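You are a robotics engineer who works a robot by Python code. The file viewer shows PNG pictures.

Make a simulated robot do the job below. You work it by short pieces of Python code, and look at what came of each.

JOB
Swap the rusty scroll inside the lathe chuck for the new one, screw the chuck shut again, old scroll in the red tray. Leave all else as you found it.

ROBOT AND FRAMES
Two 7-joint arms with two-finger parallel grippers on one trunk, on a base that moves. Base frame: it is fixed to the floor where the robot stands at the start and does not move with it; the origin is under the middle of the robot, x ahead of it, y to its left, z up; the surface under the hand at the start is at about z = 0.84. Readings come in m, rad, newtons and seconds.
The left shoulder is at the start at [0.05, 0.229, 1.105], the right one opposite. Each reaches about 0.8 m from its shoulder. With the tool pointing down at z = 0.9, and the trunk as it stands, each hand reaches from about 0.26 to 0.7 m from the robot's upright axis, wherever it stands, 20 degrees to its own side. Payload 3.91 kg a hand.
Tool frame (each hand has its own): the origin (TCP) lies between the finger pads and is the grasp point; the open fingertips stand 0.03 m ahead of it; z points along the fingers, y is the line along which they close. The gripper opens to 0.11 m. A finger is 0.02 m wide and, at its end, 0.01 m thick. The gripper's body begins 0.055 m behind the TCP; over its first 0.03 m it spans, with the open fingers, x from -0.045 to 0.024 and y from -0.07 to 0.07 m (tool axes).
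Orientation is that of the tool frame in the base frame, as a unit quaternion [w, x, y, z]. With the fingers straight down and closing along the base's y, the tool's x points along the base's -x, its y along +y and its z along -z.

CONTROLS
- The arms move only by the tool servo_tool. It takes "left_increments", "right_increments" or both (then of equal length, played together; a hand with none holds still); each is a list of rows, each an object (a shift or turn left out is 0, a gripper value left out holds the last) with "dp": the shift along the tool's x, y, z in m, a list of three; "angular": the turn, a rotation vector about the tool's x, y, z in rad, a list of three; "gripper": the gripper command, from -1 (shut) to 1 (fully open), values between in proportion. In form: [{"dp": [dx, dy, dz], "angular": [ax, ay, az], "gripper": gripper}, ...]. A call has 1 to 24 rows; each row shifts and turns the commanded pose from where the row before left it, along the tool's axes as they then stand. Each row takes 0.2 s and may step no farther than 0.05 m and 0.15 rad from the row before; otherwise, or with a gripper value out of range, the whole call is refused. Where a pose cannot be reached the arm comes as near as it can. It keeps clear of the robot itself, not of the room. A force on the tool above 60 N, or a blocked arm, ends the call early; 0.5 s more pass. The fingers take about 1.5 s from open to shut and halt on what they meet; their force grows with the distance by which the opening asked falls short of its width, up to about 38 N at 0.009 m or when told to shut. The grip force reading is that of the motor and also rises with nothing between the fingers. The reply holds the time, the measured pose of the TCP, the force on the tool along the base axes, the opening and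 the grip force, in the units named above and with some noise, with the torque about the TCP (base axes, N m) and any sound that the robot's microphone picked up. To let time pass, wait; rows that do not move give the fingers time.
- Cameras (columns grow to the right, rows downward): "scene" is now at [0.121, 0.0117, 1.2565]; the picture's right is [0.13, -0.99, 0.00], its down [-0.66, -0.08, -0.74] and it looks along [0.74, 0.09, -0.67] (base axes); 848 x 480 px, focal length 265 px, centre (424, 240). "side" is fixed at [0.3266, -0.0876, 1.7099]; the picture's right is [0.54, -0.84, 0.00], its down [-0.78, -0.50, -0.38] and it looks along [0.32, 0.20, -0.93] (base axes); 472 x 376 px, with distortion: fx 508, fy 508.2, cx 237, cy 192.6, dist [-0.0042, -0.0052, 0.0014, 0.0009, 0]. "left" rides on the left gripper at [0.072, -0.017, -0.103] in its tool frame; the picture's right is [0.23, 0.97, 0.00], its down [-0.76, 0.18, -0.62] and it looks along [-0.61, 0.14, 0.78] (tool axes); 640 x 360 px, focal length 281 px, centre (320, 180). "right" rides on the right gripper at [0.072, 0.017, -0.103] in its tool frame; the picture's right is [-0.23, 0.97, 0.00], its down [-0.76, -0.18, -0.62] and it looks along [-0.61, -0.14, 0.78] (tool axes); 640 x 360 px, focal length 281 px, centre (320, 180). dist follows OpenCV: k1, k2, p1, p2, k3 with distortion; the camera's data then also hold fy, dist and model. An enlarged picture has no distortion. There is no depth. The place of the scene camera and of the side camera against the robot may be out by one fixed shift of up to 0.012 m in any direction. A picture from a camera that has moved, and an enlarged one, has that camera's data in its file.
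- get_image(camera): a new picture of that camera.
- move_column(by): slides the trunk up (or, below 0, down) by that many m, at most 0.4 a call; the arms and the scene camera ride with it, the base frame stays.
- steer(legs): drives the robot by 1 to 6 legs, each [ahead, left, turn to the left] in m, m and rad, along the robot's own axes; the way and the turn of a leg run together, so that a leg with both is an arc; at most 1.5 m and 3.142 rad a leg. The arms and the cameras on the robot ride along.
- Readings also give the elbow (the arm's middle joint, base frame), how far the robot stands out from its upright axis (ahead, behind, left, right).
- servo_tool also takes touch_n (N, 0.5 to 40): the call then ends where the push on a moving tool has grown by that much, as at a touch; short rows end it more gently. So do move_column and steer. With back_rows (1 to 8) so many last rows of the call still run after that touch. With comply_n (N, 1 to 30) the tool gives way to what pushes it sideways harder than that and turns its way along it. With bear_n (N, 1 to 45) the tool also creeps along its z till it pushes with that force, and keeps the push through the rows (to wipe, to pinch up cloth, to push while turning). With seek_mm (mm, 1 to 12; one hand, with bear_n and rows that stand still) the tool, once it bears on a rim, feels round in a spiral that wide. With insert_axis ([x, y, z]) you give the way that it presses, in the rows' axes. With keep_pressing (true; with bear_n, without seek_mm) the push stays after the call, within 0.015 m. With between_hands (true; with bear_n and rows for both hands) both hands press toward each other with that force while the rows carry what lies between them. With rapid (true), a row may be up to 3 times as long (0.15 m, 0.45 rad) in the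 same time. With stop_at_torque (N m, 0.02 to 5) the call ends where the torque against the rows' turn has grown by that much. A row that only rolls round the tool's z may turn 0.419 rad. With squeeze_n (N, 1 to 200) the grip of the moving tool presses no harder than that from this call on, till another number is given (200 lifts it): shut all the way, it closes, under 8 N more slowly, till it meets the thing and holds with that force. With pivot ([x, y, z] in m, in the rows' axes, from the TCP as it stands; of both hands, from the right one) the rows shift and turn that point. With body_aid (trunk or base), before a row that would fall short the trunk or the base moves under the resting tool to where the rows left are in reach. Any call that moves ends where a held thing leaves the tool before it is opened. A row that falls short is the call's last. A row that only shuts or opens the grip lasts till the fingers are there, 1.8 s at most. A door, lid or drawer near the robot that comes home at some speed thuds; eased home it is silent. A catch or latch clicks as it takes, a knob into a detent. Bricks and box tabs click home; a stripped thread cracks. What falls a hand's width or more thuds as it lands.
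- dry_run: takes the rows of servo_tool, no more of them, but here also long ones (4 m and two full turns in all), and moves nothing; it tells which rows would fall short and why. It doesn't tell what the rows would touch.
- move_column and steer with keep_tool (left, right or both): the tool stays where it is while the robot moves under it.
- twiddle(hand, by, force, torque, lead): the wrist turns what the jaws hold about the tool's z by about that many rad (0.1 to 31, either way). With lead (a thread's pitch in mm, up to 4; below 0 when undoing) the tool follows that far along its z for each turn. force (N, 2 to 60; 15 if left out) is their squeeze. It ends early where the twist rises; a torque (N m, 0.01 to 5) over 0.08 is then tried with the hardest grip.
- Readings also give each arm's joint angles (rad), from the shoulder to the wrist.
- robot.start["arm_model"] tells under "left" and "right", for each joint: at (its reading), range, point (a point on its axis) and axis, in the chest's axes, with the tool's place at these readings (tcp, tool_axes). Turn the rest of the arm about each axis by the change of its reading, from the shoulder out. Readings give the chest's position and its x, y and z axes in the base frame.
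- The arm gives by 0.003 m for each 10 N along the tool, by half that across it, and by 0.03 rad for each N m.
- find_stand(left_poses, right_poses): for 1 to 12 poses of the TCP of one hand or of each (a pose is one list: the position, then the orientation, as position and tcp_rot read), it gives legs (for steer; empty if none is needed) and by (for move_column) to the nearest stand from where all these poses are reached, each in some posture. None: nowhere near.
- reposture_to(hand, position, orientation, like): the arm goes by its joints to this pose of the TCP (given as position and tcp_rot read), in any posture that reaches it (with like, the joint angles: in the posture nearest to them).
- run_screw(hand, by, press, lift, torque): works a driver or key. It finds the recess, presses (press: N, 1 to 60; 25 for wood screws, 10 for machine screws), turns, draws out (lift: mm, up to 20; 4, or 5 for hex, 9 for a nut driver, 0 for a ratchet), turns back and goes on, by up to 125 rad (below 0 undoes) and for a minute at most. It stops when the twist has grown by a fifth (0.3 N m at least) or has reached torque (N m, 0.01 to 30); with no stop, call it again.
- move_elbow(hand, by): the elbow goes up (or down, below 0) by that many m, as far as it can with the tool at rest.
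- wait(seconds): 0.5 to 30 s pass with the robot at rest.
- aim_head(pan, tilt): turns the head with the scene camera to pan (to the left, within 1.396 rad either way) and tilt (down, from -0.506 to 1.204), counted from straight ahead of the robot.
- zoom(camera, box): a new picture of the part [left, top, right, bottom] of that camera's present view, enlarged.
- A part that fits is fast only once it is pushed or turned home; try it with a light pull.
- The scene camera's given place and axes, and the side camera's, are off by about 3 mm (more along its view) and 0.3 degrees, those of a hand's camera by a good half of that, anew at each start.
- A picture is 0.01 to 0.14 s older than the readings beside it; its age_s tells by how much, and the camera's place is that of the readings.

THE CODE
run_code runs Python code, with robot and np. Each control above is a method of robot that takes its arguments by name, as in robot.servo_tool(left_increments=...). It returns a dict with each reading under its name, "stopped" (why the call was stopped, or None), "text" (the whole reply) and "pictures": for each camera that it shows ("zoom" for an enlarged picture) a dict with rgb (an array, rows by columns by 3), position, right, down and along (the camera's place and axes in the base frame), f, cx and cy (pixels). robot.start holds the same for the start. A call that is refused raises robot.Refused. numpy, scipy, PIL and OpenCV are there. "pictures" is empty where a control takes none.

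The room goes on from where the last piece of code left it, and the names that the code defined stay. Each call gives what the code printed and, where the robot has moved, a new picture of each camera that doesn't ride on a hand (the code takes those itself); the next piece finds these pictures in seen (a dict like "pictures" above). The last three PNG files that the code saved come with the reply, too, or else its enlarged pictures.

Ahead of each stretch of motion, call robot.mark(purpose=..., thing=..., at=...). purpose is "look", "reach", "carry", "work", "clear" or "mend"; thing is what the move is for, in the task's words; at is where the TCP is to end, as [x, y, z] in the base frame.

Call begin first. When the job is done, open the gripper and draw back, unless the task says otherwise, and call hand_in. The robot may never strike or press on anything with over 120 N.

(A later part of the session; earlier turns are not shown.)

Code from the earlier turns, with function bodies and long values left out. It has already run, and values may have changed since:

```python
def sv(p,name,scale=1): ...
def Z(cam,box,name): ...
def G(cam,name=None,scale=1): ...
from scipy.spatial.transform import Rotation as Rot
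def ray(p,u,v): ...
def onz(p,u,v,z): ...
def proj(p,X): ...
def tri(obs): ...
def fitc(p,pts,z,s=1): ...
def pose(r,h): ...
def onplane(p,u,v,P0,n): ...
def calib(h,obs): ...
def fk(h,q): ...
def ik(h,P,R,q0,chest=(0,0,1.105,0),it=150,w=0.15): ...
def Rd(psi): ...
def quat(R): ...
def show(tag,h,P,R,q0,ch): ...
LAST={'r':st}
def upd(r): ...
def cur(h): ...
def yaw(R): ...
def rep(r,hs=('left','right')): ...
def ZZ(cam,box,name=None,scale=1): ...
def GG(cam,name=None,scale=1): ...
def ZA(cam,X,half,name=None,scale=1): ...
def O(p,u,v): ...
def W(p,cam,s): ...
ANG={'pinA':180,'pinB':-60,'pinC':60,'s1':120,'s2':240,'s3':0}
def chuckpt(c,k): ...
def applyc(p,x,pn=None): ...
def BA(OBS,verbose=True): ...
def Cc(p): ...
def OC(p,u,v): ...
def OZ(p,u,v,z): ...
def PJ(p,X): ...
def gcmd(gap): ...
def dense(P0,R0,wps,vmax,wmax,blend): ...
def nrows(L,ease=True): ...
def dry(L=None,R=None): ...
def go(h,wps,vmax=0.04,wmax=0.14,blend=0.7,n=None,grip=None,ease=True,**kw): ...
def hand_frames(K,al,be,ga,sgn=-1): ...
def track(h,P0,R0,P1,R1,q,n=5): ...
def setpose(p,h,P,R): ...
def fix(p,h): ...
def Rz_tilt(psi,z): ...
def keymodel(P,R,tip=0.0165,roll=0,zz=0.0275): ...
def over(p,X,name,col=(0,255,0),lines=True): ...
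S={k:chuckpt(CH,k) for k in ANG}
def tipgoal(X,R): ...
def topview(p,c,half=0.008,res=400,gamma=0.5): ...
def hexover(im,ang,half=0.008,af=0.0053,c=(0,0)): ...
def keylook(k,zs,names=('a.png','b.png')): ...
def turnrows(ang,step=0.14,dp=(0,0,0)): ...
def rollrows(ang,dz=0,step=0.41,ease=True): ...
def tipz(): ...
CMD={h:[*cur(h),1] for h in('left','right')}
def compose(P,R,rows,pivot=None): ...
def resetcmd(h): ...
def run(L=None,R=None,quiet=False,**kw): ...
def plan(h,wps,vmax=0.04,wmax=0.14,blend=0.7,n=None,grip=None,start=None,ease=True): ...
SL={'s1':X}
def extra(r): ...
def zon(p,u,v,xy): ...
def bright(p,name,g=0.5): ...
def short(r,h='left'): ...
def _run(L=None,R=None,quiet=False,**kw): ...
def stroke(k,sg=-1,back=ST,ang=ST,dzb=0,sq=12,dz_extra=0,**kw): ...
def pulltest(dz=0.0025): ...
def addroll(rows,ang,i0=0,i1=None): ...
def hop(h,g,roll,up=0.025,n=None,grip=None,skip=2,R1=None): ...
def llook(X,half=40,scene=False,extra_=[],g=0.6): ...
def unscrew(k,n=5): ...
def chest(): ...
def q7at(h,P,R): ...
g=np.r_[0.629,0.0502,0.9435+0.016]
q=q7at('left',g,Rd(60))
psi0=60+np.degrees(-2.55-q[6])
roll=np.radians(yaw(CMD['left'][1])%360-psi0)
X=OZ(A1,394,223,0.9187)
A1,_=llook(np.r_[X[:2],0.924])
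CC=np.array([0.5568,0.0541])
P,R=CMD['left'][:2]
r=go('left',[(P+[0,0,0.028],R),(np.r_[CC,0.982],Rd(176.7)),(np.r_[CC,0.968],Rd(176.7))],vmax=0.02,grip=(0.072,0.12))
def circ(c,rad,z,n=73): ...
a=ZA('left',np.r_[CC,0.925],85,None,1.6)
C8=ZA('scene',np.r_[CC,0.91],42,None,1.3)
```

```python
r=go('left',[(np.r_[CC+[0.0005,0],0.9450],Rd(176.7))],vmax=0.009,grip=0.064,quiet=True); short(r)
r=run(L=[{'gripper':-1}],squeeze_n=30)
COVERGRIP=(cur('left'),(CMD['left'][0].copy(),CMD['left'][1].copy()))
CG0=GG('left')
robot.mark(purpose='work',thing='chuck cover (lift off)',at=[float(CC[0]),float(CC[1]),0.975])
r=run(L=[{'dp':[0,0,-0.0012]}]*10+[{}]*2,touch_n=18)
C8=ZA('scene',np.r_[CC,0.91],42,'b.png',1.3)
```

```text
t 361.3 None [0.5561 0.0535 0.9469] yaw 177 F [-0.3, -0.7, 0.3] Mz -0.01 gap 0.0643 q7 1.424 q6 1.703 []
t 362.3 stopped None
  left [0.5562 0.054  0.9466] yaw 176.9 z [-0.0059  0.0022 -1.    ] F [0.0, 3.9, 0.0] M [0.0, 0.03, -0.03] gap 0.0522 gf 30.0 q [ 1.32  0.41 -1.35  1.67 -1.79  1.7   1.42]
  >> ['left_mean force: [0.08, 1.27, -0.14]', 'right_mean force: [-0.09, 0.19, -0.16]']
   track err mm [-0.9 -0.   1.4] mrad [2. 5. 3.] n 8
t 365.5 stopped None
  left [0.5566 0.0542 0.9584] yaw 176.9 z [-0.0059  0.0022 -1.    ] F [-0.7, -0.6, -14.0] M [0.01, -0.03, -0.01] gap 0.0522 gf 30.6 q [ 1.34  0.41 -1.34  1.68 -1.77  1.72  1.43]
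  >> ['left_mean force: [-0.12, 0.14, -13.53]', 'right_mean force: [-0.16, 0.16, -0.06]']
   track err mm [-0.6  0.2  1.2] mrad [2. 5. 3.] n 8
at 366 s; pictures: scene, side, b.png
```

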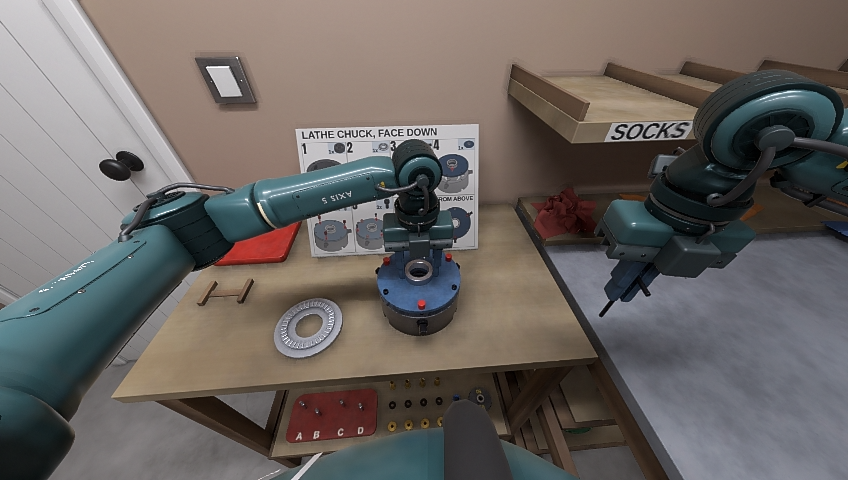

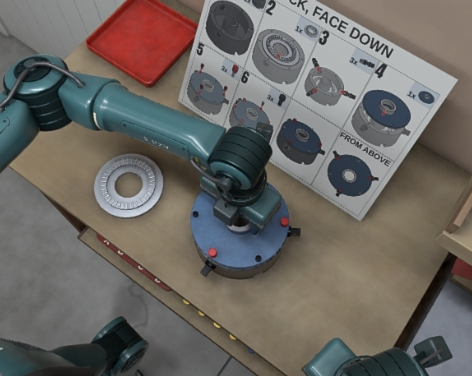

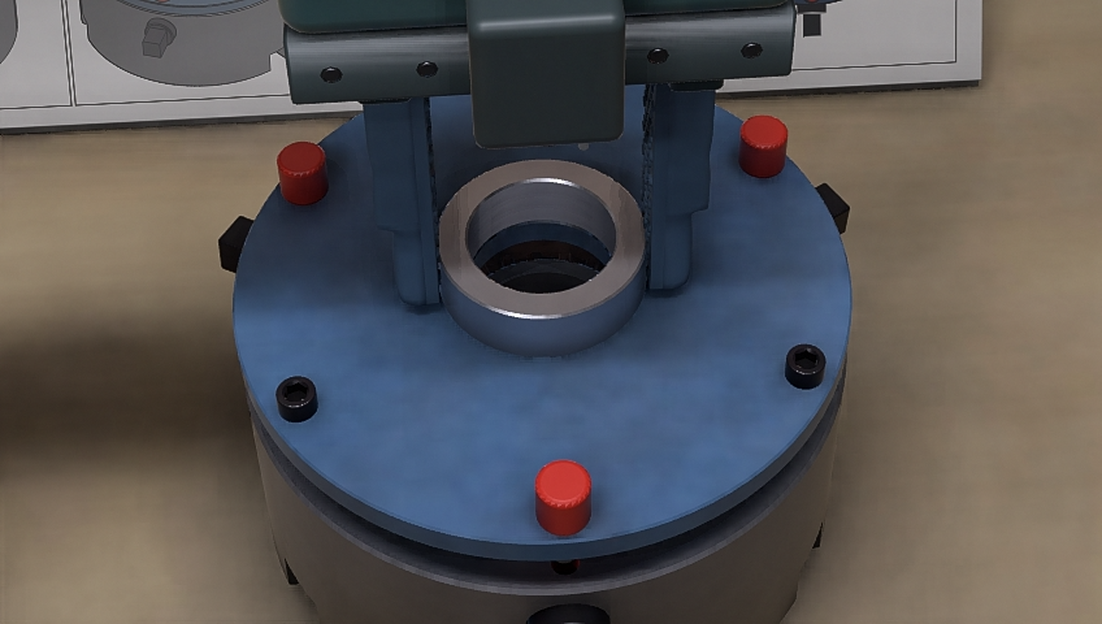

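```python
r=run(L=[{'dp':[0,0,-0.004]}]*3+[{'dp':[0,0,-0.009]}]*2+[{}]*2,touch_n=12)
C8=ZA('scene',np.r_[CC,0.92],42,'b.png',1.3)
C9=ZA('scene',S['pinA']+[0,0,0.005],20,'a.png',1)
C10=ZA('side',np.r_[CC,0.92],62,'c.png',1.6)
```

```text
t 367.4 stopped None
  left [0.5575 0.0539 0.988 ] yaw 176.9 z [-0.0059  0.0022 -1.    ] F [0.7, -0.7, -13.4] M [0.02, 0.02, 0.02] gap 0.0522 gf 30.0 q [ 1.4   0.41 -1.32  1.68 -1.7   1.76  1.44]
  >> ['left_mean force: [-0.27, 0.12, -13.25]', 'right_mean force: [-0.09, -0.55, -0.24]']
   track err mm [ 0.3 -0.1  0.8] mrad [2. 5. 3.] n 8
at 367 s; pictures: scene, side, b.png, a.png, c.png
```

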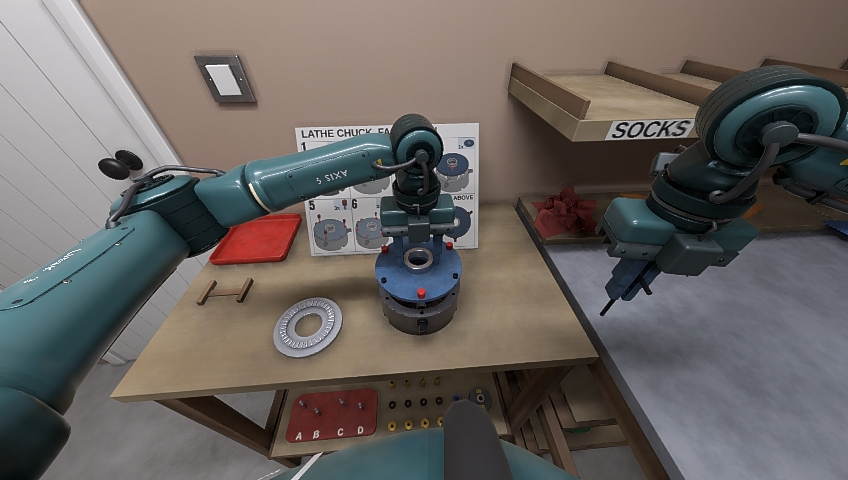

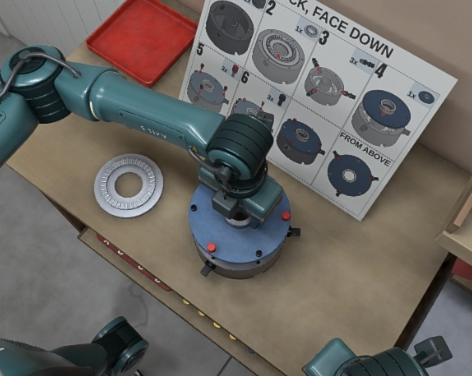

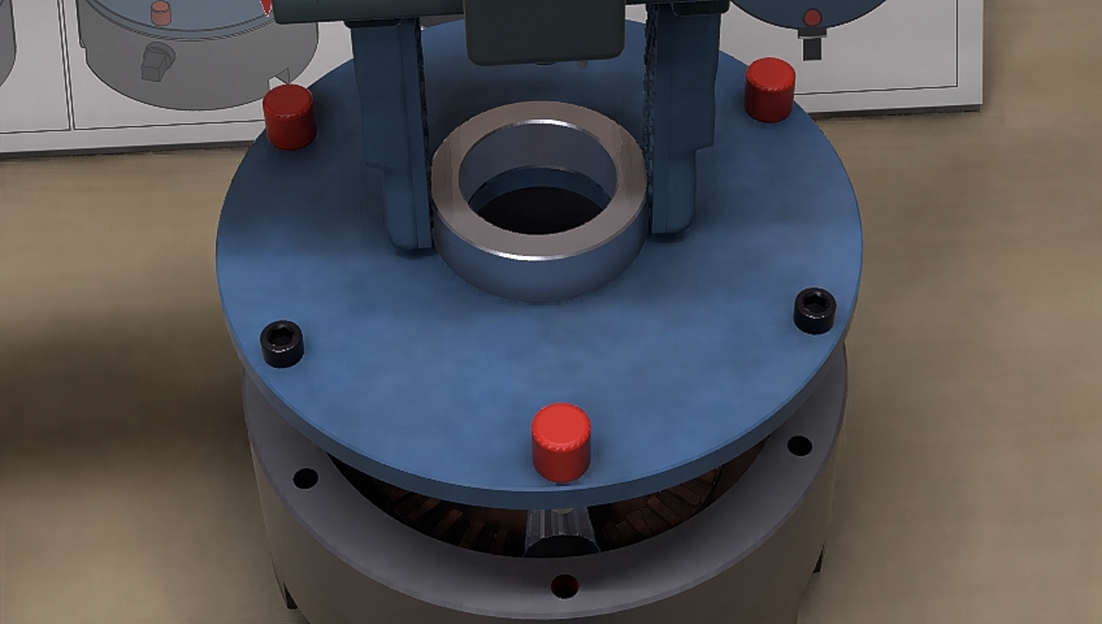

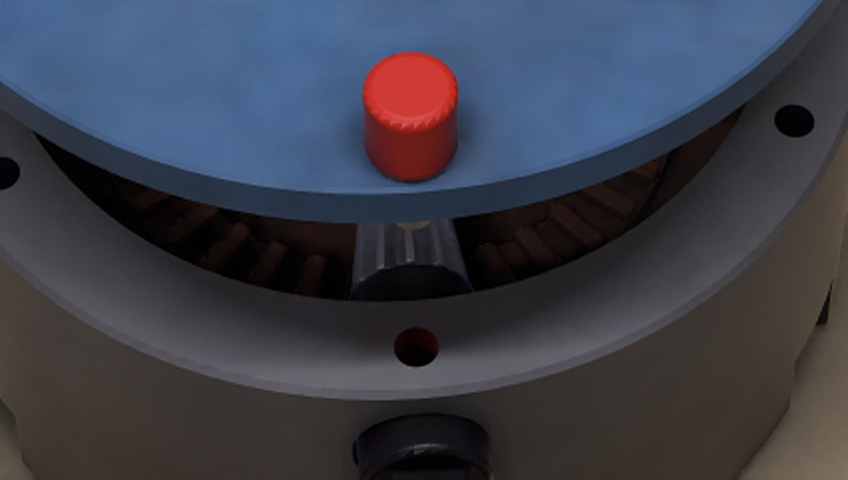

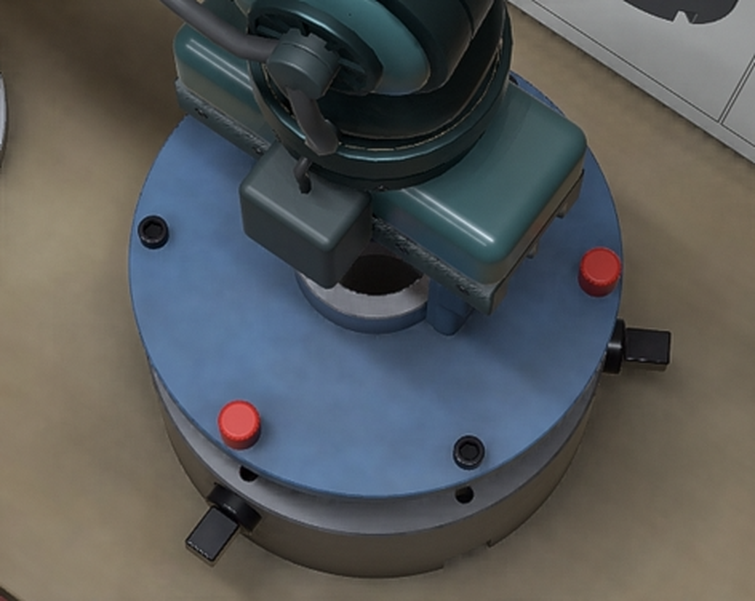

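```python
REF_UP=dict(scene=C8,pin=C9,side=C10,pose=cur('left'),cmd=(CMD['left'][0].copy(),CMD['left'][1].copy()),left=GG('left'))
print('pin tip',zon(C9,412,214,S['pinA'][:2]),'pin top',zon(C9,411,88,S['pinA'][:2]),'hole',OZ(C9,416,347,0.9063), OZ(C9,394,347,0.9063)-OZ(C9,439,347,0.9063),OZ(C9,396,222,0.938)-OZ(C9,429,222,0.938))
for k,uv in (('s1',(305,478)),('s2',(799,446)),('pinA',(565,586))): print(k,OZ(C8,*uv,0.9063),S[k])
Hs=ZA('scene',[0.70,0.47,0.85],50,'a.png',1.2); Hd=ZA('side',[0.70,0.47,0.85],75,'b.png',1.8)
```

```text
pin tip [0.4855 0.0584 0.9372] pin top [0.4854 0.0582 0.9662] hole [0.4837 0.0583 0.9063] [0.0009 0.0066 0.    ] [0.0006 0.0046 0.    ]
s1 [0.5234 0.1183 0.9063] [0.5249 0.1184 0.9183]
s2 [ 0.5159 -0.0056  0.9063] [ 0.5178 -0.0061  0.9183]
pinA [0.4839 0.0582 0.9063] [0.4854 0.0582 0.925 ]
at 367 s; pictures: a.png, b.png
```

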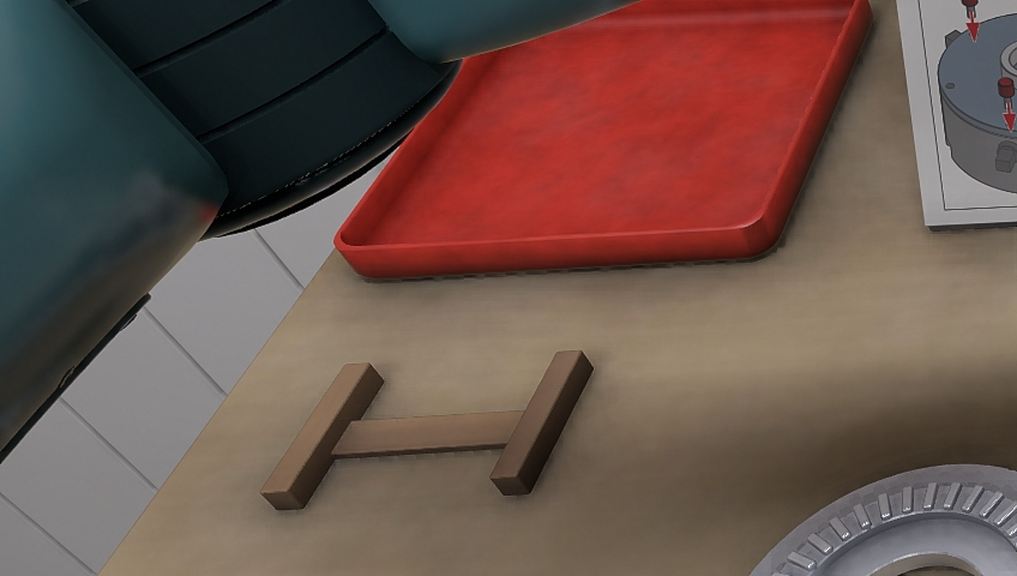

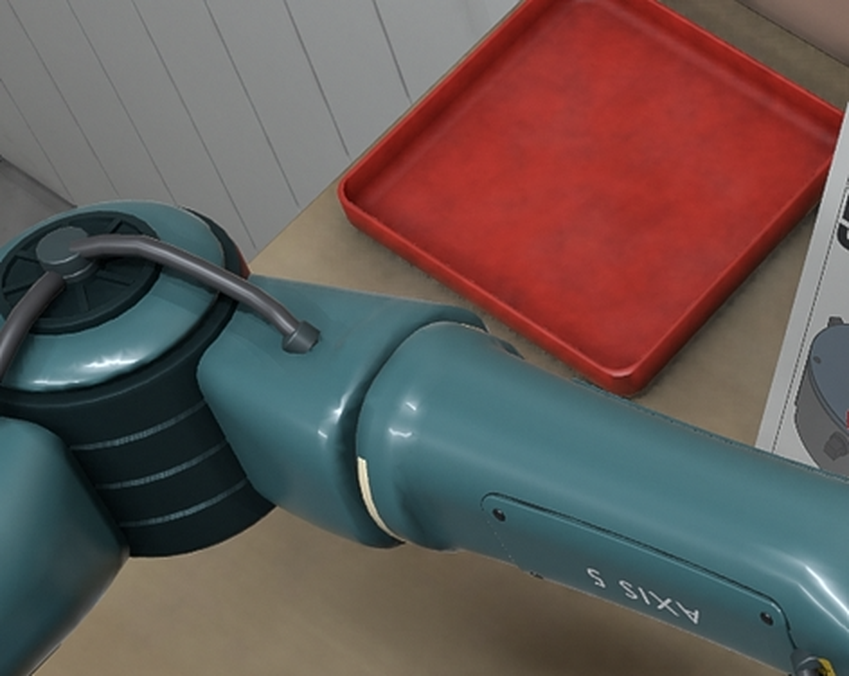

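```python
ZT=0.8392; ZR=0.9042
Hp=np.array([OZ(Hs,*uv,ZT+0.01) for uv in[(260,493),(290,490),(345,364),(369,363),(491,477),(518,475),(557,351),(581,351)]]); HC=Hp.mean(0); print(Hp,HC)
Tp=[OZ(Hs,*uv,ZT+0.018) for uv in[(333,246),(763,226)]]+[OZ(Hd,*uv,ZT+0.018) for uv in[(335,190),(628,378),(540,-15),(870,120)]]; print(np.array(Tp))
PC=np.array([HC[0]-0.008,HC[1]-0.003])
P,R=CMD['left'][:2]
robot.mark(purpose='carry',thing='chuck cover to the wooden rest',at=[float(PC[0]),float(PC[1]),0.892])
rows=plan('left',[(P+[0,0,0.012],R),([0.585,0.22,0.995],R),(np.r_[PC,0.93],R),(np.r_[PC,0.899],R)],vmax=0.028,blend=1.0); print(len(rows)); t=dry(rows)
if 'every' in t:
    r=run(L=rows)
    a=ZA('scene',np.r_[PC,0.86],50,'a.png',1.2)
```

```text
[[0.6096 0.5172 0.8492]
 [0.6095 0.507  0.8492]
 [0.6695 0.5141 0.8492]
 [0.6687 0.505  0.8492]
 [0.6054 0.4369 0.8492]
 [0.6049 0.4275 0.8492]
 [0.6649 0.4341 0.8492]
 [0.6636 0.4248 0.8492]] [0.637  0.4708 0.8492]
[[0.7298 0.5405 0.8572]
 [0.7172 0.3665 0.8572]
 [0.7288 0.5412 0.8572]
 [0.7195 0.3685 0.8572]
 [0.875  0.5355 0.8572]
 [0.8939 0.3586 0.8572]]
19
dry: every row is in reach
t 372.3 stopped None
  left [0.6298 0.4675 0.9004] yaw 176.9 z [-0.008   0.0002 -1.    ] F [0.2, -0.7, -13.1] M [-0.02, -0.02, 0.0] gap 0.0522 gf 30.3 q [ 1.12  1.37 -1.28  1.61 -1.66  1.43  0.44]
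   track err mm [ 0.8 -0.3  1.4] mrad [0. 7. 3.] n 8
at 372 s; pictures: scene, side, a.png
```

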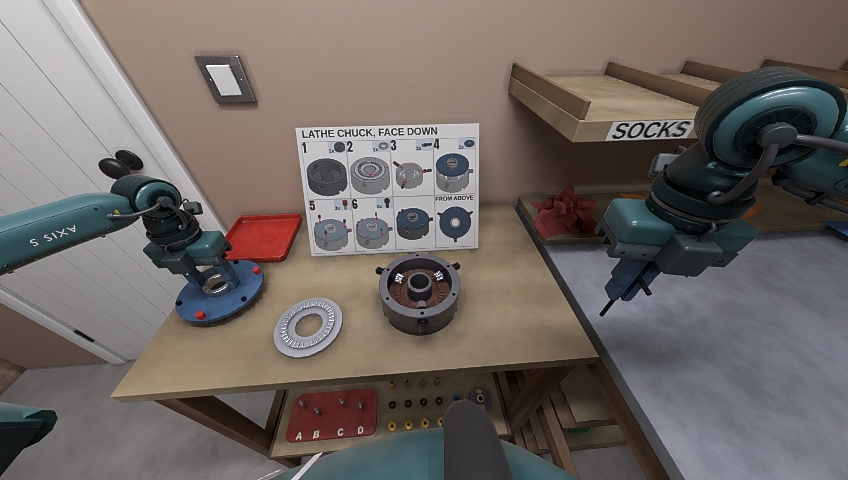

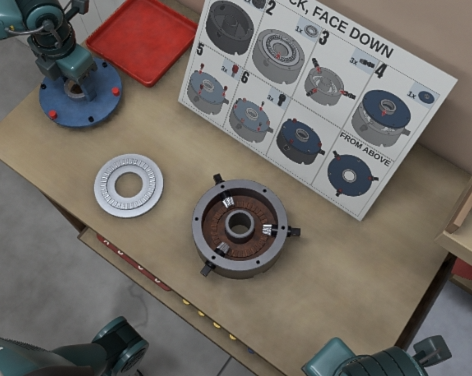

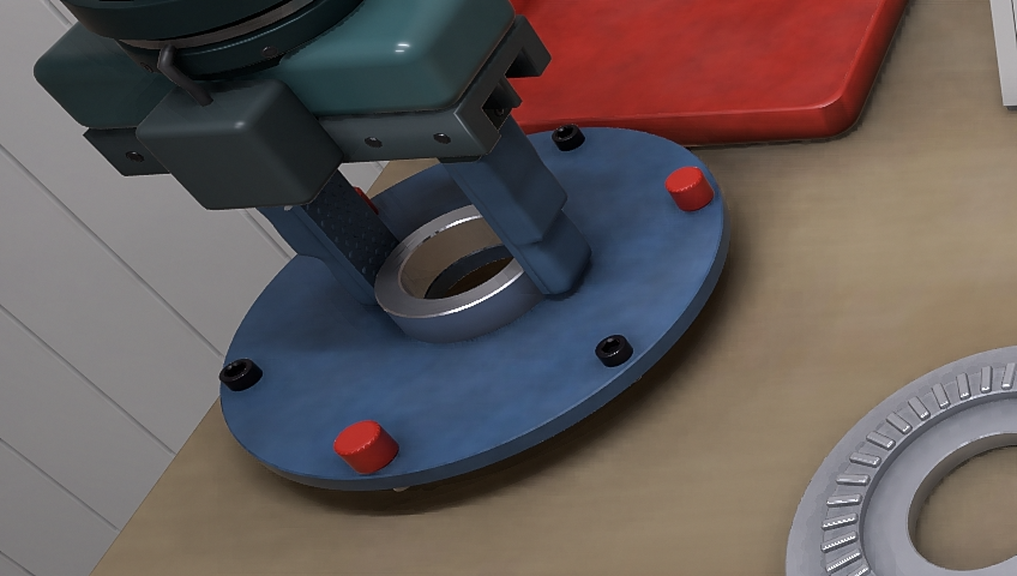

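```python
r=run(L=[{'dp':[0,0,0.002]}]*3+[{'dp':[0,0,0.001]}]*10,touch_n=9)
r=upd(robot.wait(seconds=0.5)); short(r)
O1=ZA('side',np.r_[CC,0.89],62,'a.png',2.4); O2=ZA('scene',np.r_[CC,0.89],42,'b.png',1.5)
```

```text
t 374.9 stopped stopped in row 10 (left hand): the force on the tool changed by as much as was asked; the commanded pose now lies on the row's line, as far along as the tool got
  left [0.6292 0.4676 0.8914] yaw 176.8 z [-0.0059  0.0022 -1.    ] F [0.0, -0.3, -11.5] M [0.08, -0.08, -0.02] gap 0.0522 gf 30.2 q [ 1.1   1.36 -1.28  1.6  -1.67  1.41  0.44]
  t 375.4 None [0.6295 0.4674 0.8913] yaw 177 F [0.8, 0.9, -10.9] Mz -0.01 gap 0.0522 q7 0.438 q6 1.407 ['left_mean force: [-0.05, -0.07, -11.4]']
at 375 s; pictures: scene, side, a.png, b.png
```

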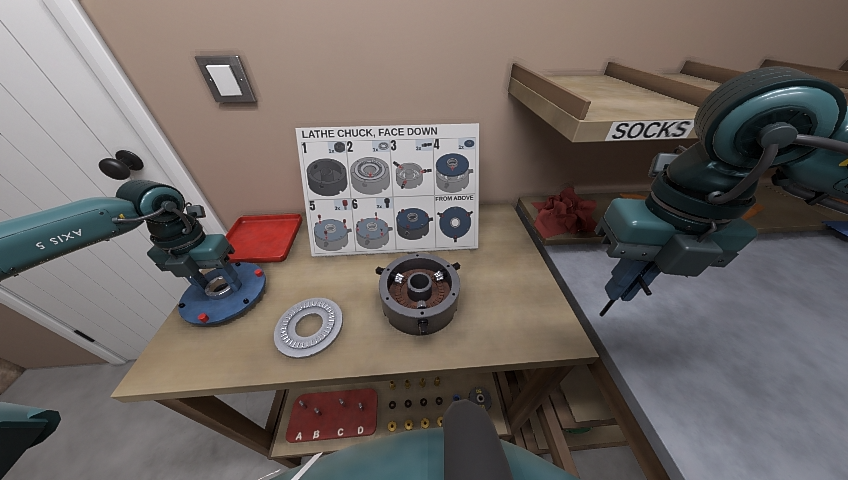

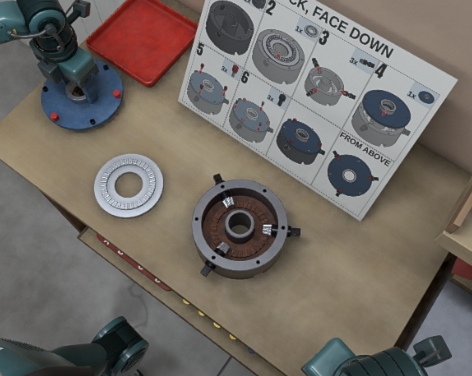

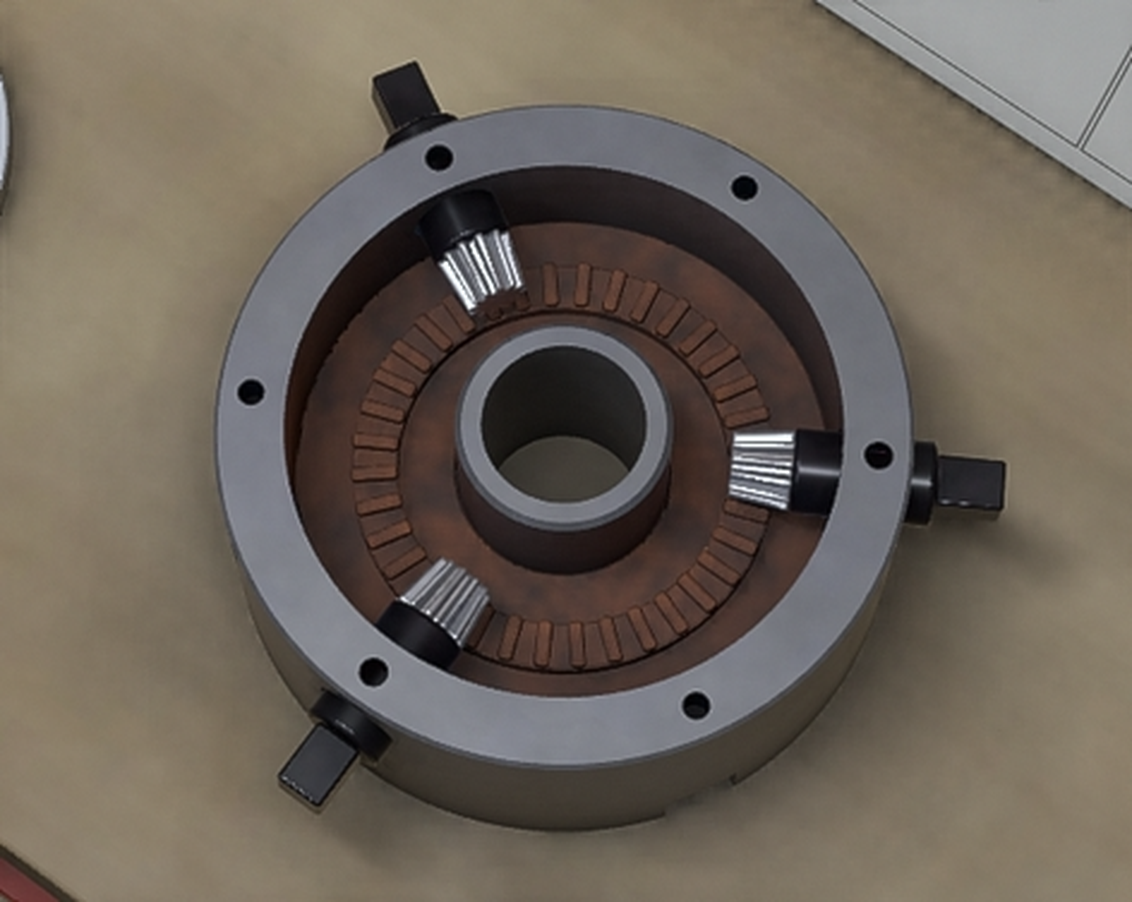

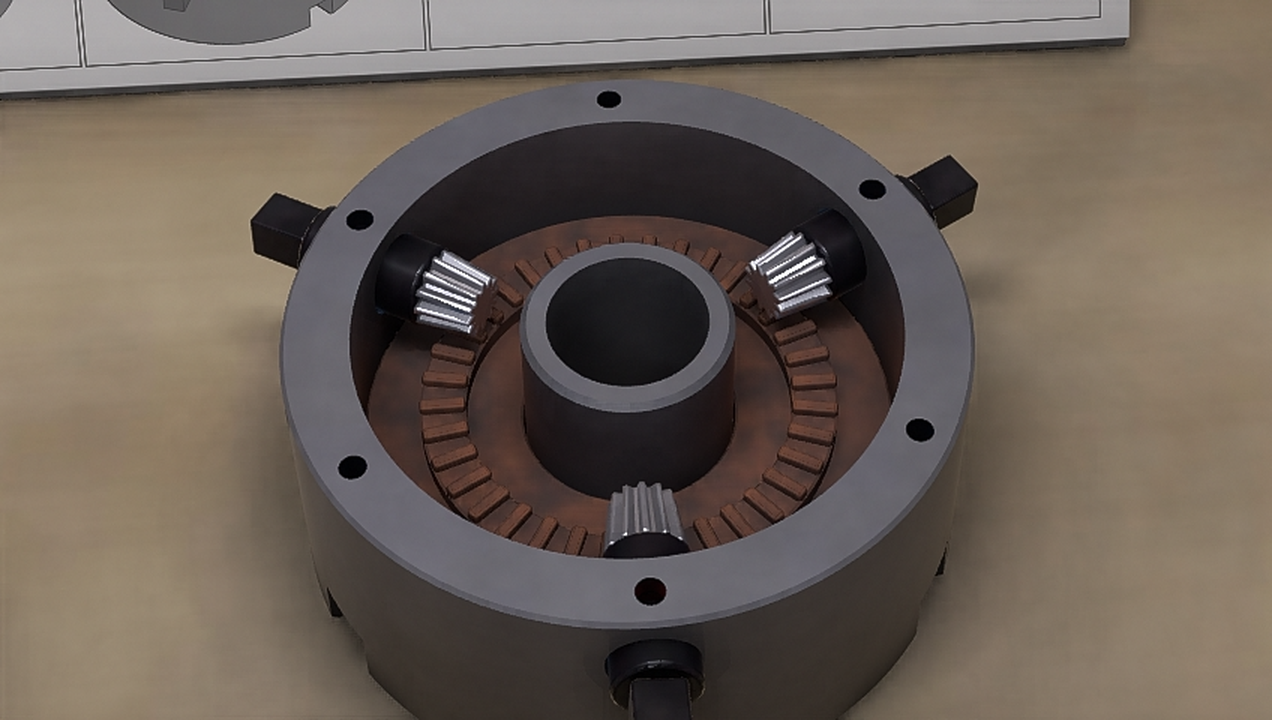

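```python
r=run(L=[{'dp':[0,0,0.0013]}]*2+[{}]*2,quiet=True); short(r)
COVERREST=cur('left'); CR_ref=GG('left')
robot.mark(purpose='clear',thing='chuck cover',at=[0.63,0.467,0.95])
r=run(L=[{'gripper':gcmd(0.066)}],quiet=True); short(r)
HO_={'s1':((251,392),(353,467)),'s2':((696,705),(920,430)),'s3':((744,187),(609,99)),'pinA':((373,671),(650,591)),'pinB':((878,455),(873,189)),'pinC':((439,157),(359,219))}
HP={k:tri([OC(O1,*a),OC(O2,*b)]) for k,(a,b) in HO_.items()}
for k,v in HP.items(): print(k,*v)
Hm=np.mean([v[0] for v in HP.values()],0); print(Hm, np.degrees(np.mean([np.angle(np.exp(1j*(np.arctan2(*(HP[k][0]-Hm)[1::-1])-np.radians(ANG[k])))) for k in HP])))
def fitcc(p,pts,z): return fitc(Cc(p),pts,z,p['s'])
print('bore',fitcc(O1,[(285,440),(843,440),(565,165),(565,698)],Hm[2]),fitcc(O2,[(349,345),(905,340),(630,121),(600,559)],Hm[2]))
for z in(0.902,0.904): print('hub',z,fitcc(O1,[(457,428),(672,428),(565,326),(565,530)],z),fitcc(O2,[(521,325),(735,322),(630,411),(628,243)],z))
print('pinion ends: B',[tri([OC(O1,*a),OC(O2,*b)]) for a,b in [((1004,461),(950,155)),((1003,508),(978,183))]],'C',[tri([OC(O1,*a),OC(O2,*b)]) for a,b in [((373,78),(251,219)),((416,61),(276,192))]])
print('scroll plate z',[ (z,fitcc(O2,[(630,215),(368,415),(890,400),(520,238),(740,238)],z)) for z in(0.868,0.872,0.876)])
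print('ring',[ (z,fitcc(O2,[(421,408),(837,405),(450,492),(800,497),(540,540),(735,533)],z),fitcc(O1,[(355,455),(583,264),(578,668),(690,632)],z)) for z in(0.874,0.878)])
```

```text
t 376.3 None [0.6296 0.4674 0.8927] yaw 177 F [-2.3, -0.8, -6.7] Mz 0.06 gap 0.0522 q7 0.435 q6 1.407 ['left_mean force: [-0.87, 0.22, -5.96]']
  t 378.5 None [0.6288 0.467  0.8919] yaw 177 F [0.0, 0.3, -0.4] Mz 0.01 gap 0.0665 q7 0.435 q6 1.405 ['left_mean force: [-0.12, -0.11, -1.92]']
s1 [0.525  0.1184 0.9041] [0.3, 0.3]
s2 [ 0.5179 -0.0062  0.9039] [0.4, 0.4]
s3 [0.6295 0.0499 0.9041] [0.4, 0.4]
pinA [0.4856 0.0583 0.904 ] [0.4, 0.4]
pinB [ 0.5897 -0.0104  0.9043] [0.5, 0.5]
pinC [0.5973 0.1145 0.904 ] [0.2, 0.2]
[0.5575 0.0541 0.9041] -3.3310274212282245
bore (array([0.5576, 0.0542]), np.float64(0.064), array([-0.2, -0.2,  0.2,  0.2])) (array([0.5571, 0.0538]), np.float64(0.0641), array([-0.1, -0.1,  0.1,  0.1]))
hub 0.902 (array([0.5576, 0.0541]), np.float64(0.0246), array([ 0.,  0., -0., -0.])) (array([0.5577, 0.0536]), np.float64(0.0248), array([ 0.,  0., -0., -0.]))
hub 0.904 (array([0.5571, 0.0537]), np.float64(0.0246), array([ 0.,  0., -0., -0.])) (array([0.5561, 0.0538]), np.float64(0.0247), array([ 0.,  0., -0., -0.]))
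pinion ends: B [(array([ 0.6074, -0.0346,  0.8943]), [0.5, 0.5]), (array([ 0.598 , -0.0399,  0.8931]), [0.4, 0.4])] C [(array([0.6088, 0.1414, 0.8953]), [0.2, 0.2]), (array([0.6187, 0.1355, 0.8936]), [0.3, 0.3])]
scroll plate z [(0.868, (array([0.5579, 0.0537]), np.float64(0.0634), array([ 0.7, -0.1,  0.2, -0.1, -0.7]))), (0.872, (array([0.5549, 0.054 ]), np.float64(0.0628), array([ 0.7, -0.1,  0.2, -0.1, -0.7]))), (0.876, (array([0.5519, 0.0544]), np.float64(0.0622), array([ 0.7, -0.1,  0.2, -0.1, -0.7])))]
ring [(0.874, (array([0.5635, 0.0529]), np.float64(0.051), array([-0.5, -0.5,  1.5,  1.4, -1.3, -0.8])), (array([0.5588, 0.0538]), np.float64(0.0502), array([ 0. , -0. , -0.1,  0.1]))), (0.878, (array([0.5604, 0.0533]), np.float64(0.0505), array([-0.4, -0.5,  1.5,  1.4, -1.3, -0.8])), (array([0.5577, 0.0532]), np.float64(0.05), array([ 0. , -0. , -0.1,  0.1])))]
at 378 s; pictures: scene, side
```

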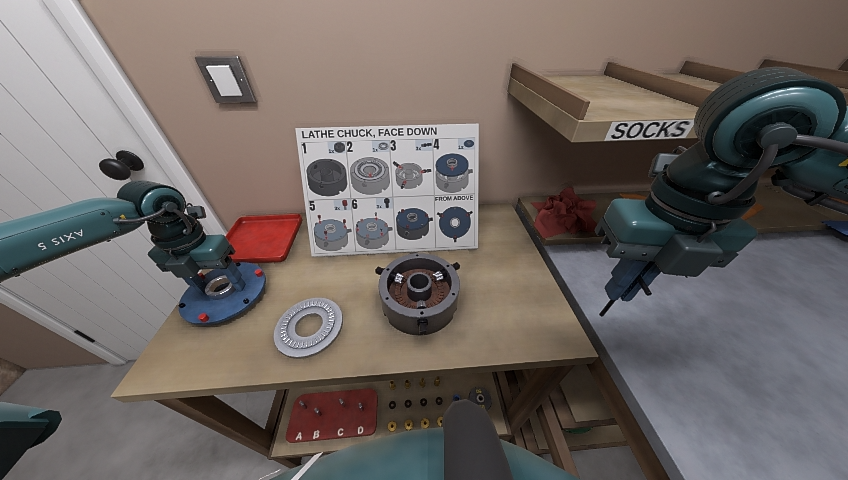

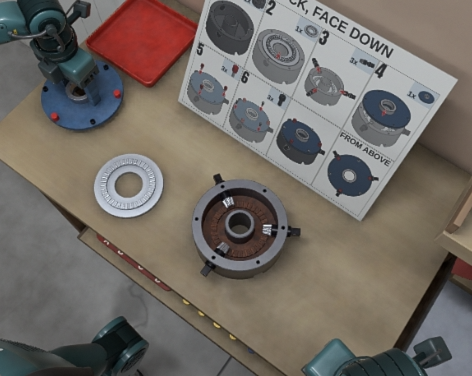

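```python
CC=np.array([0.5574,0.0540]); PH=-3.33; ZP=0.888
def rad(k): a=np.radians(ANG[k]+PH); return np.array([np.cos(a),np.sin(a),0])
def pinpt(k,rr,z=ZP): return np.r_[CC,0]+rad(k)*rr+[0,0,z]
PSI={'pinA':180+PH,'pinB':120+PH,'pinC':60+PH}
def sqmodel(k,r0=0.085,r1=0.0998,hw=0.0057,dz=0,shift=np.zeros(3)):
    u=rad(k); v=np.array([-u[1],u[0],0]); return np.array([pinpt(k,rr,ZP+hw+dz)+v*s*hw+shift for rr,s in((r0,1),(r1,1),(r1,-1),(r0,-1))])
P,R=CMD['left'][:2]; k='pinA'
g=pinpt(k,0.0972,0.911)
robot.mark(purpose='reach',thing='near pinion',at=[float(x) for x in g])
r=go('left',[(P+[0,0,0.045],R),([0.50,0.20,0.965],Rd(PSI[k])),(g+[0,0,0.045],Rd(PSI[k])),(g+[0,0,0.025],Rd(PSI[k]))],vmax=0.04,grip=(0.028,0.25))
A1,_=llook(pinpt(k,0.0972,ZP+0.0057),half=60,extra_=[sqmodel(k),circ(CC,0.064,0.9041)])
```

```text
t 382.0 stopped None
  left [0.4573 0.0575 0.9352] yaw 176.6 z [ 0.0058 -0.0062 -1.    ] F [0.0, 0.4, -0.6] M [-0.01, -0.03, 0.02] gap 0.0277 gf 0.0 q [ 1.3   0.43 -1.43  2.   -1.79  1.69  1.75]
   track err mm [-3.1 -2.1 -0.8] mrad [-6. -6. -2.] n 1
pred [[397.0, 227.0]]  in tool [ 0.0027 -0.0026  0.0415]
at 382 s; pictures: scene, side, a.png
```

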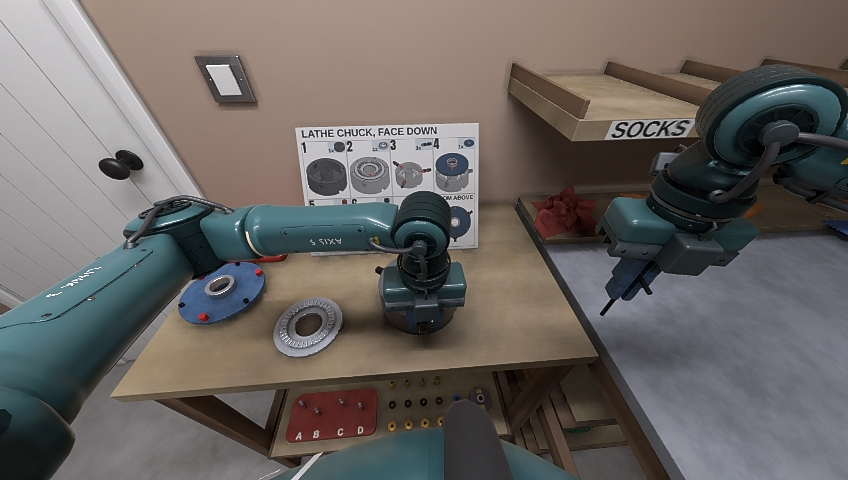

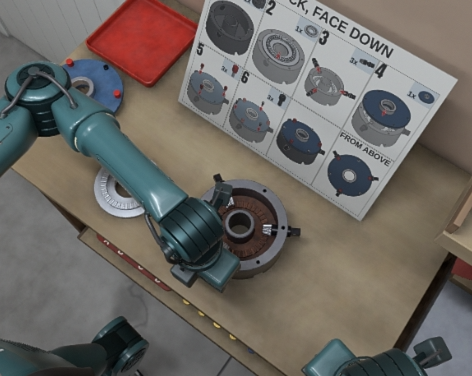

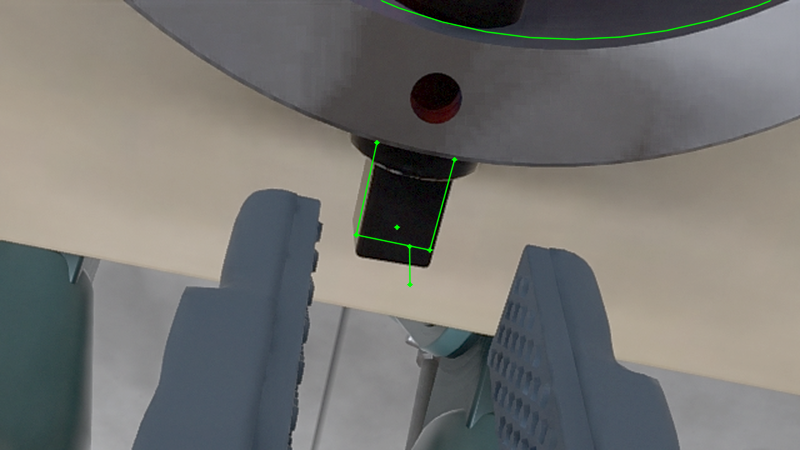

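```python
CMD['left']=[cur('left')[0]+[0.001,0.0007,0.0003],CMD['left'][1]@np.eye(3),2]
CMD['left'][1]=Rot.from_rotvec([-0.005,-0.005,-0.001]).as_matrix()@Rd(PSI[k])
PG={};PREF={}
def grip_pinion(k,rr=0.0985,lat=0.0):
    u=rad(k); v=np.array([-u[1],u[0],0]); g=pinpt(k,rr,0.9115)+v*lat
    r=go('left',[(g,Rd(PSI[k]))],vmax=0.009,grip=0.022)
    r=run(L=[{'gripper':-1}],squeeze_n=30)
    PG[k]=cur('left'); PREF[k]=ZZ('left',[150,0,490,191],None,1.25); return r
r=grip_pinion(k)
bright(PREF[k],'a.png',0.6)
```

```text
t 383.4 stopped None
  left [0.4603 0.0611 0.9109] yaw 176.6 z [-0.0018  0.0061 -1.    ] F [0.6, 0.0, -0.1] M [-0.01, 0.0, 0.0] gap 0.0218 gf 0.1 q [ 1.26  0.44 -1.47  1.99 -1.83  1.66  1.72]
   track err mm [ 1.2  1.4 -0.6] mrad [ 6.  2. -2.] n 2
t 384.3 stopped None
  left [0.4598 0.0607 0.9118] yaw 176.6 z [-0.004   0.0001 -1.    ] F [0.7, -4.3, 0.2] M [-0.07, -0.01, -0.1] gap 0.0114 gf 24.5 q [ 1.26  0.44 -1.47  1.99 -1.83  1.66  1.72]
  >> ['left_mean force: [-0.14, -1.37, 0.06]', 'right_mean force: [0.03, 0.09, 0.0]']
   track err mm [0.3 0.5 0.5] mrad [-2.  3. -1.] n 3
at 384 s; pictures: scene, side, a.png
```

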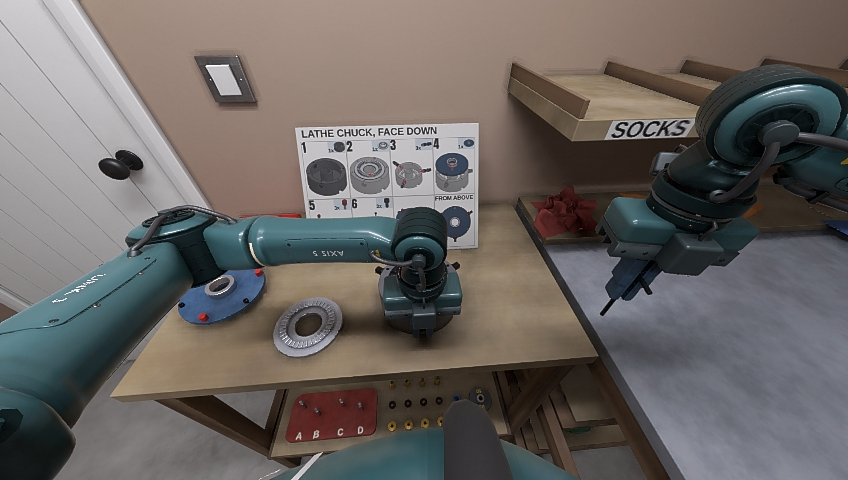

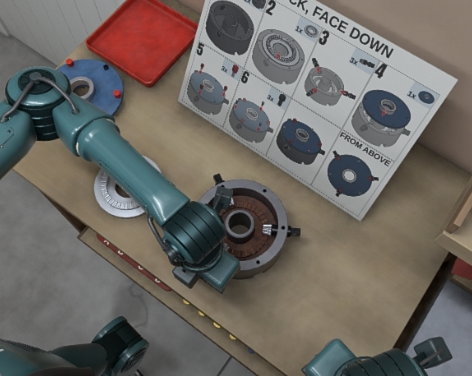

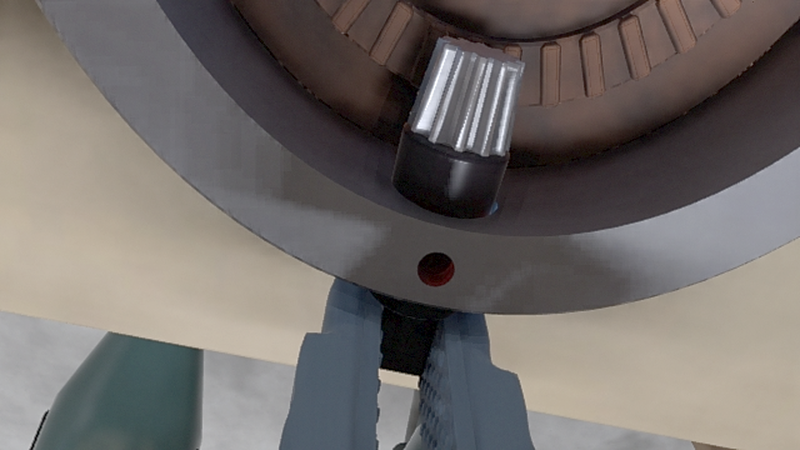

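```python
def pull_pinion(k,dist=0.052):
    P,R=CMD['left'][:2]; u=rad(k); Fw=np.array(LAST['r']['left_wrist_force']); Fw=Fw-u*(Fw@u)
    adj=np.clip(Fw*0.00015,-0.001,0.001)*(np.abs(Fw)>1.5)
    robot.mark(purpose='work',thing='pinion (draw out of the chuck)',at=[float(x) for x in P+u*dist])
    n=12; steps=np.r_[0.5,np.ones(n-1)]; steps*=dist/steps.sum()
    rows=[{'dp':[float(x) for x in R.T@(u*s+(adj if i==0 else 0))]} for i,s in enumerate(steps)]
    return run(L=rows,touch_n=12)
r=pull_pinion(k)
POUT={k:cur('left')}; PREF[k+'out']=ZZ('left',[150,0,490,191],None,1.25); bright(PREF[k+'out'],'a.png',0.6)
a=ZA('scene',pinpt(k,0.11),30,'b.png',1)
```

```text
t 387.2 stopped None
  left [0.4075 0.0638 0.9118] yaw 176.6 z [-0.0039  0.0021 -1.    ] F [-0.4, -0.4, 0.0] M [0.03, 0.05, 0.02] gap 0.0114 gf 23.8 q [ 1.24  0.4  -1.49  2.13 -1.86  1.69  1.9 ]
   track err mm [-0.1  1.2  0.5] mrad [ 0.  3. -1.] n 3
at 387 s; pictures: scene, side, a.png, b.png
```

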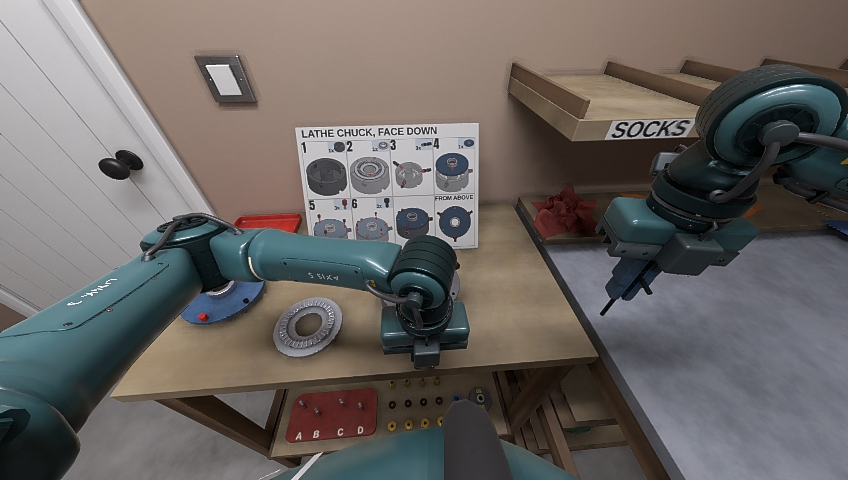

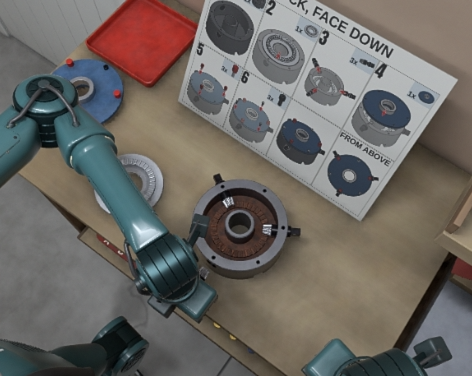

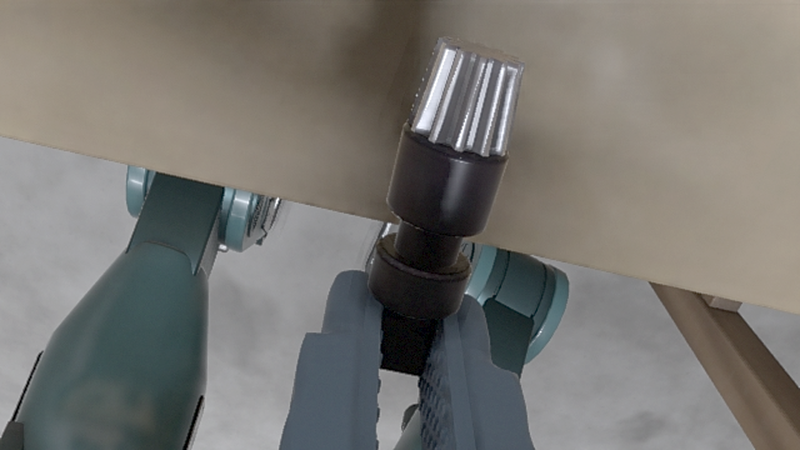

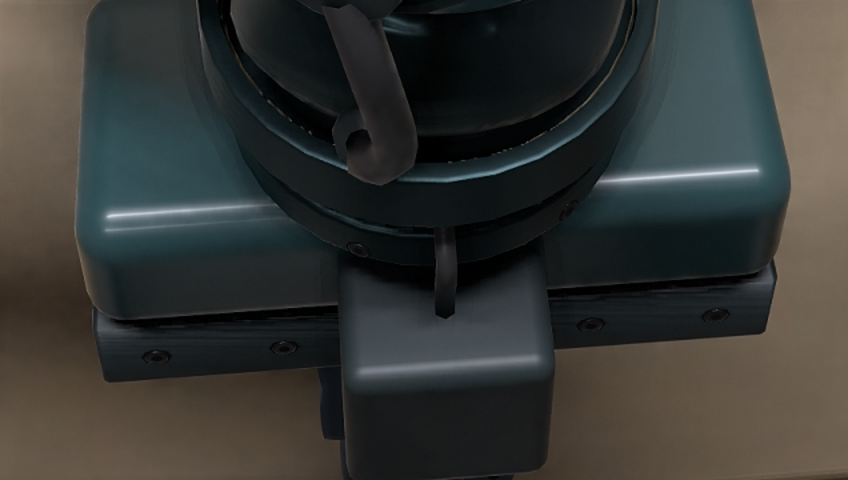

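```python
PREST={};PRESTPIC={}
def lay_pinion(k,wps,xy):
    R=CMD['left'][1]
    robot.mark(purpose='carry',thing='pinion to the table',at=[float(xy[0]),float(xy[1]),0.8725])
    r=go('left',[(w,R) for w in wps]+[(np.r_[xy,0.8765],R)],vmax=0.025,quiet=True); short(r)
    r=run(L=[{'dp':[0,0,0.0008]}]*10,touch_n=2.5,quiet=True); short(r)
    if not r['stopped']: print('no touch'); return False
    PREST[k]=cur('left')
    robot.mark(purpose='clear',thing='pinion',at=[float(xy[0]),float(xy[1]),0.94])
    r=run(L=[{'gripper':gcmd(0.026)}],quiet=True); short(r)
    PRESTPIC[k]=ZZ('left',[150,0,490,191],None,1.25); bright(PRESTPIC[k],'a.png',0.6); return True
ok=lay_pinion('pinA',[[0.418,0.13,0.898],[0.446,0.168,0.888]],[0.446,0.168])
```

```text
t 389.1 None [0.4482 0.1686 0.8766] yaw 177 F [0.4, 0.3, -0.2] Mz -0.01 gap 0.0114 q7 1.635 q6 1.552 []
  t 391.5 stopped in row 10 (left hand): the force on the tool changed by as much as was asked; the commanded pose now lies on the row's line, as far along as the tool got [0.4485 0.1688 0.8715] yaw 177 F [0.7, -0.2, 0.6] Mz -0.01 gap 0.0114 q7 1.632 q6 1.541 ["stopped in row 10 (left hand): the force on the tool changed by as much as was asked; the commanded pose now lies on the row's line, as far along as the tool got"]
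  t 392.0 None [0.4484 0.1688 0.8714] yaw 177 F [0.4, 0.0, 0.0] Mz 0.01 gap 0.0262 q7 1.632 q6 1.541 ['left_mean force: [0.15, -0.39, 0.03]']
at 392 s; pictures: scene, side, a.png
```

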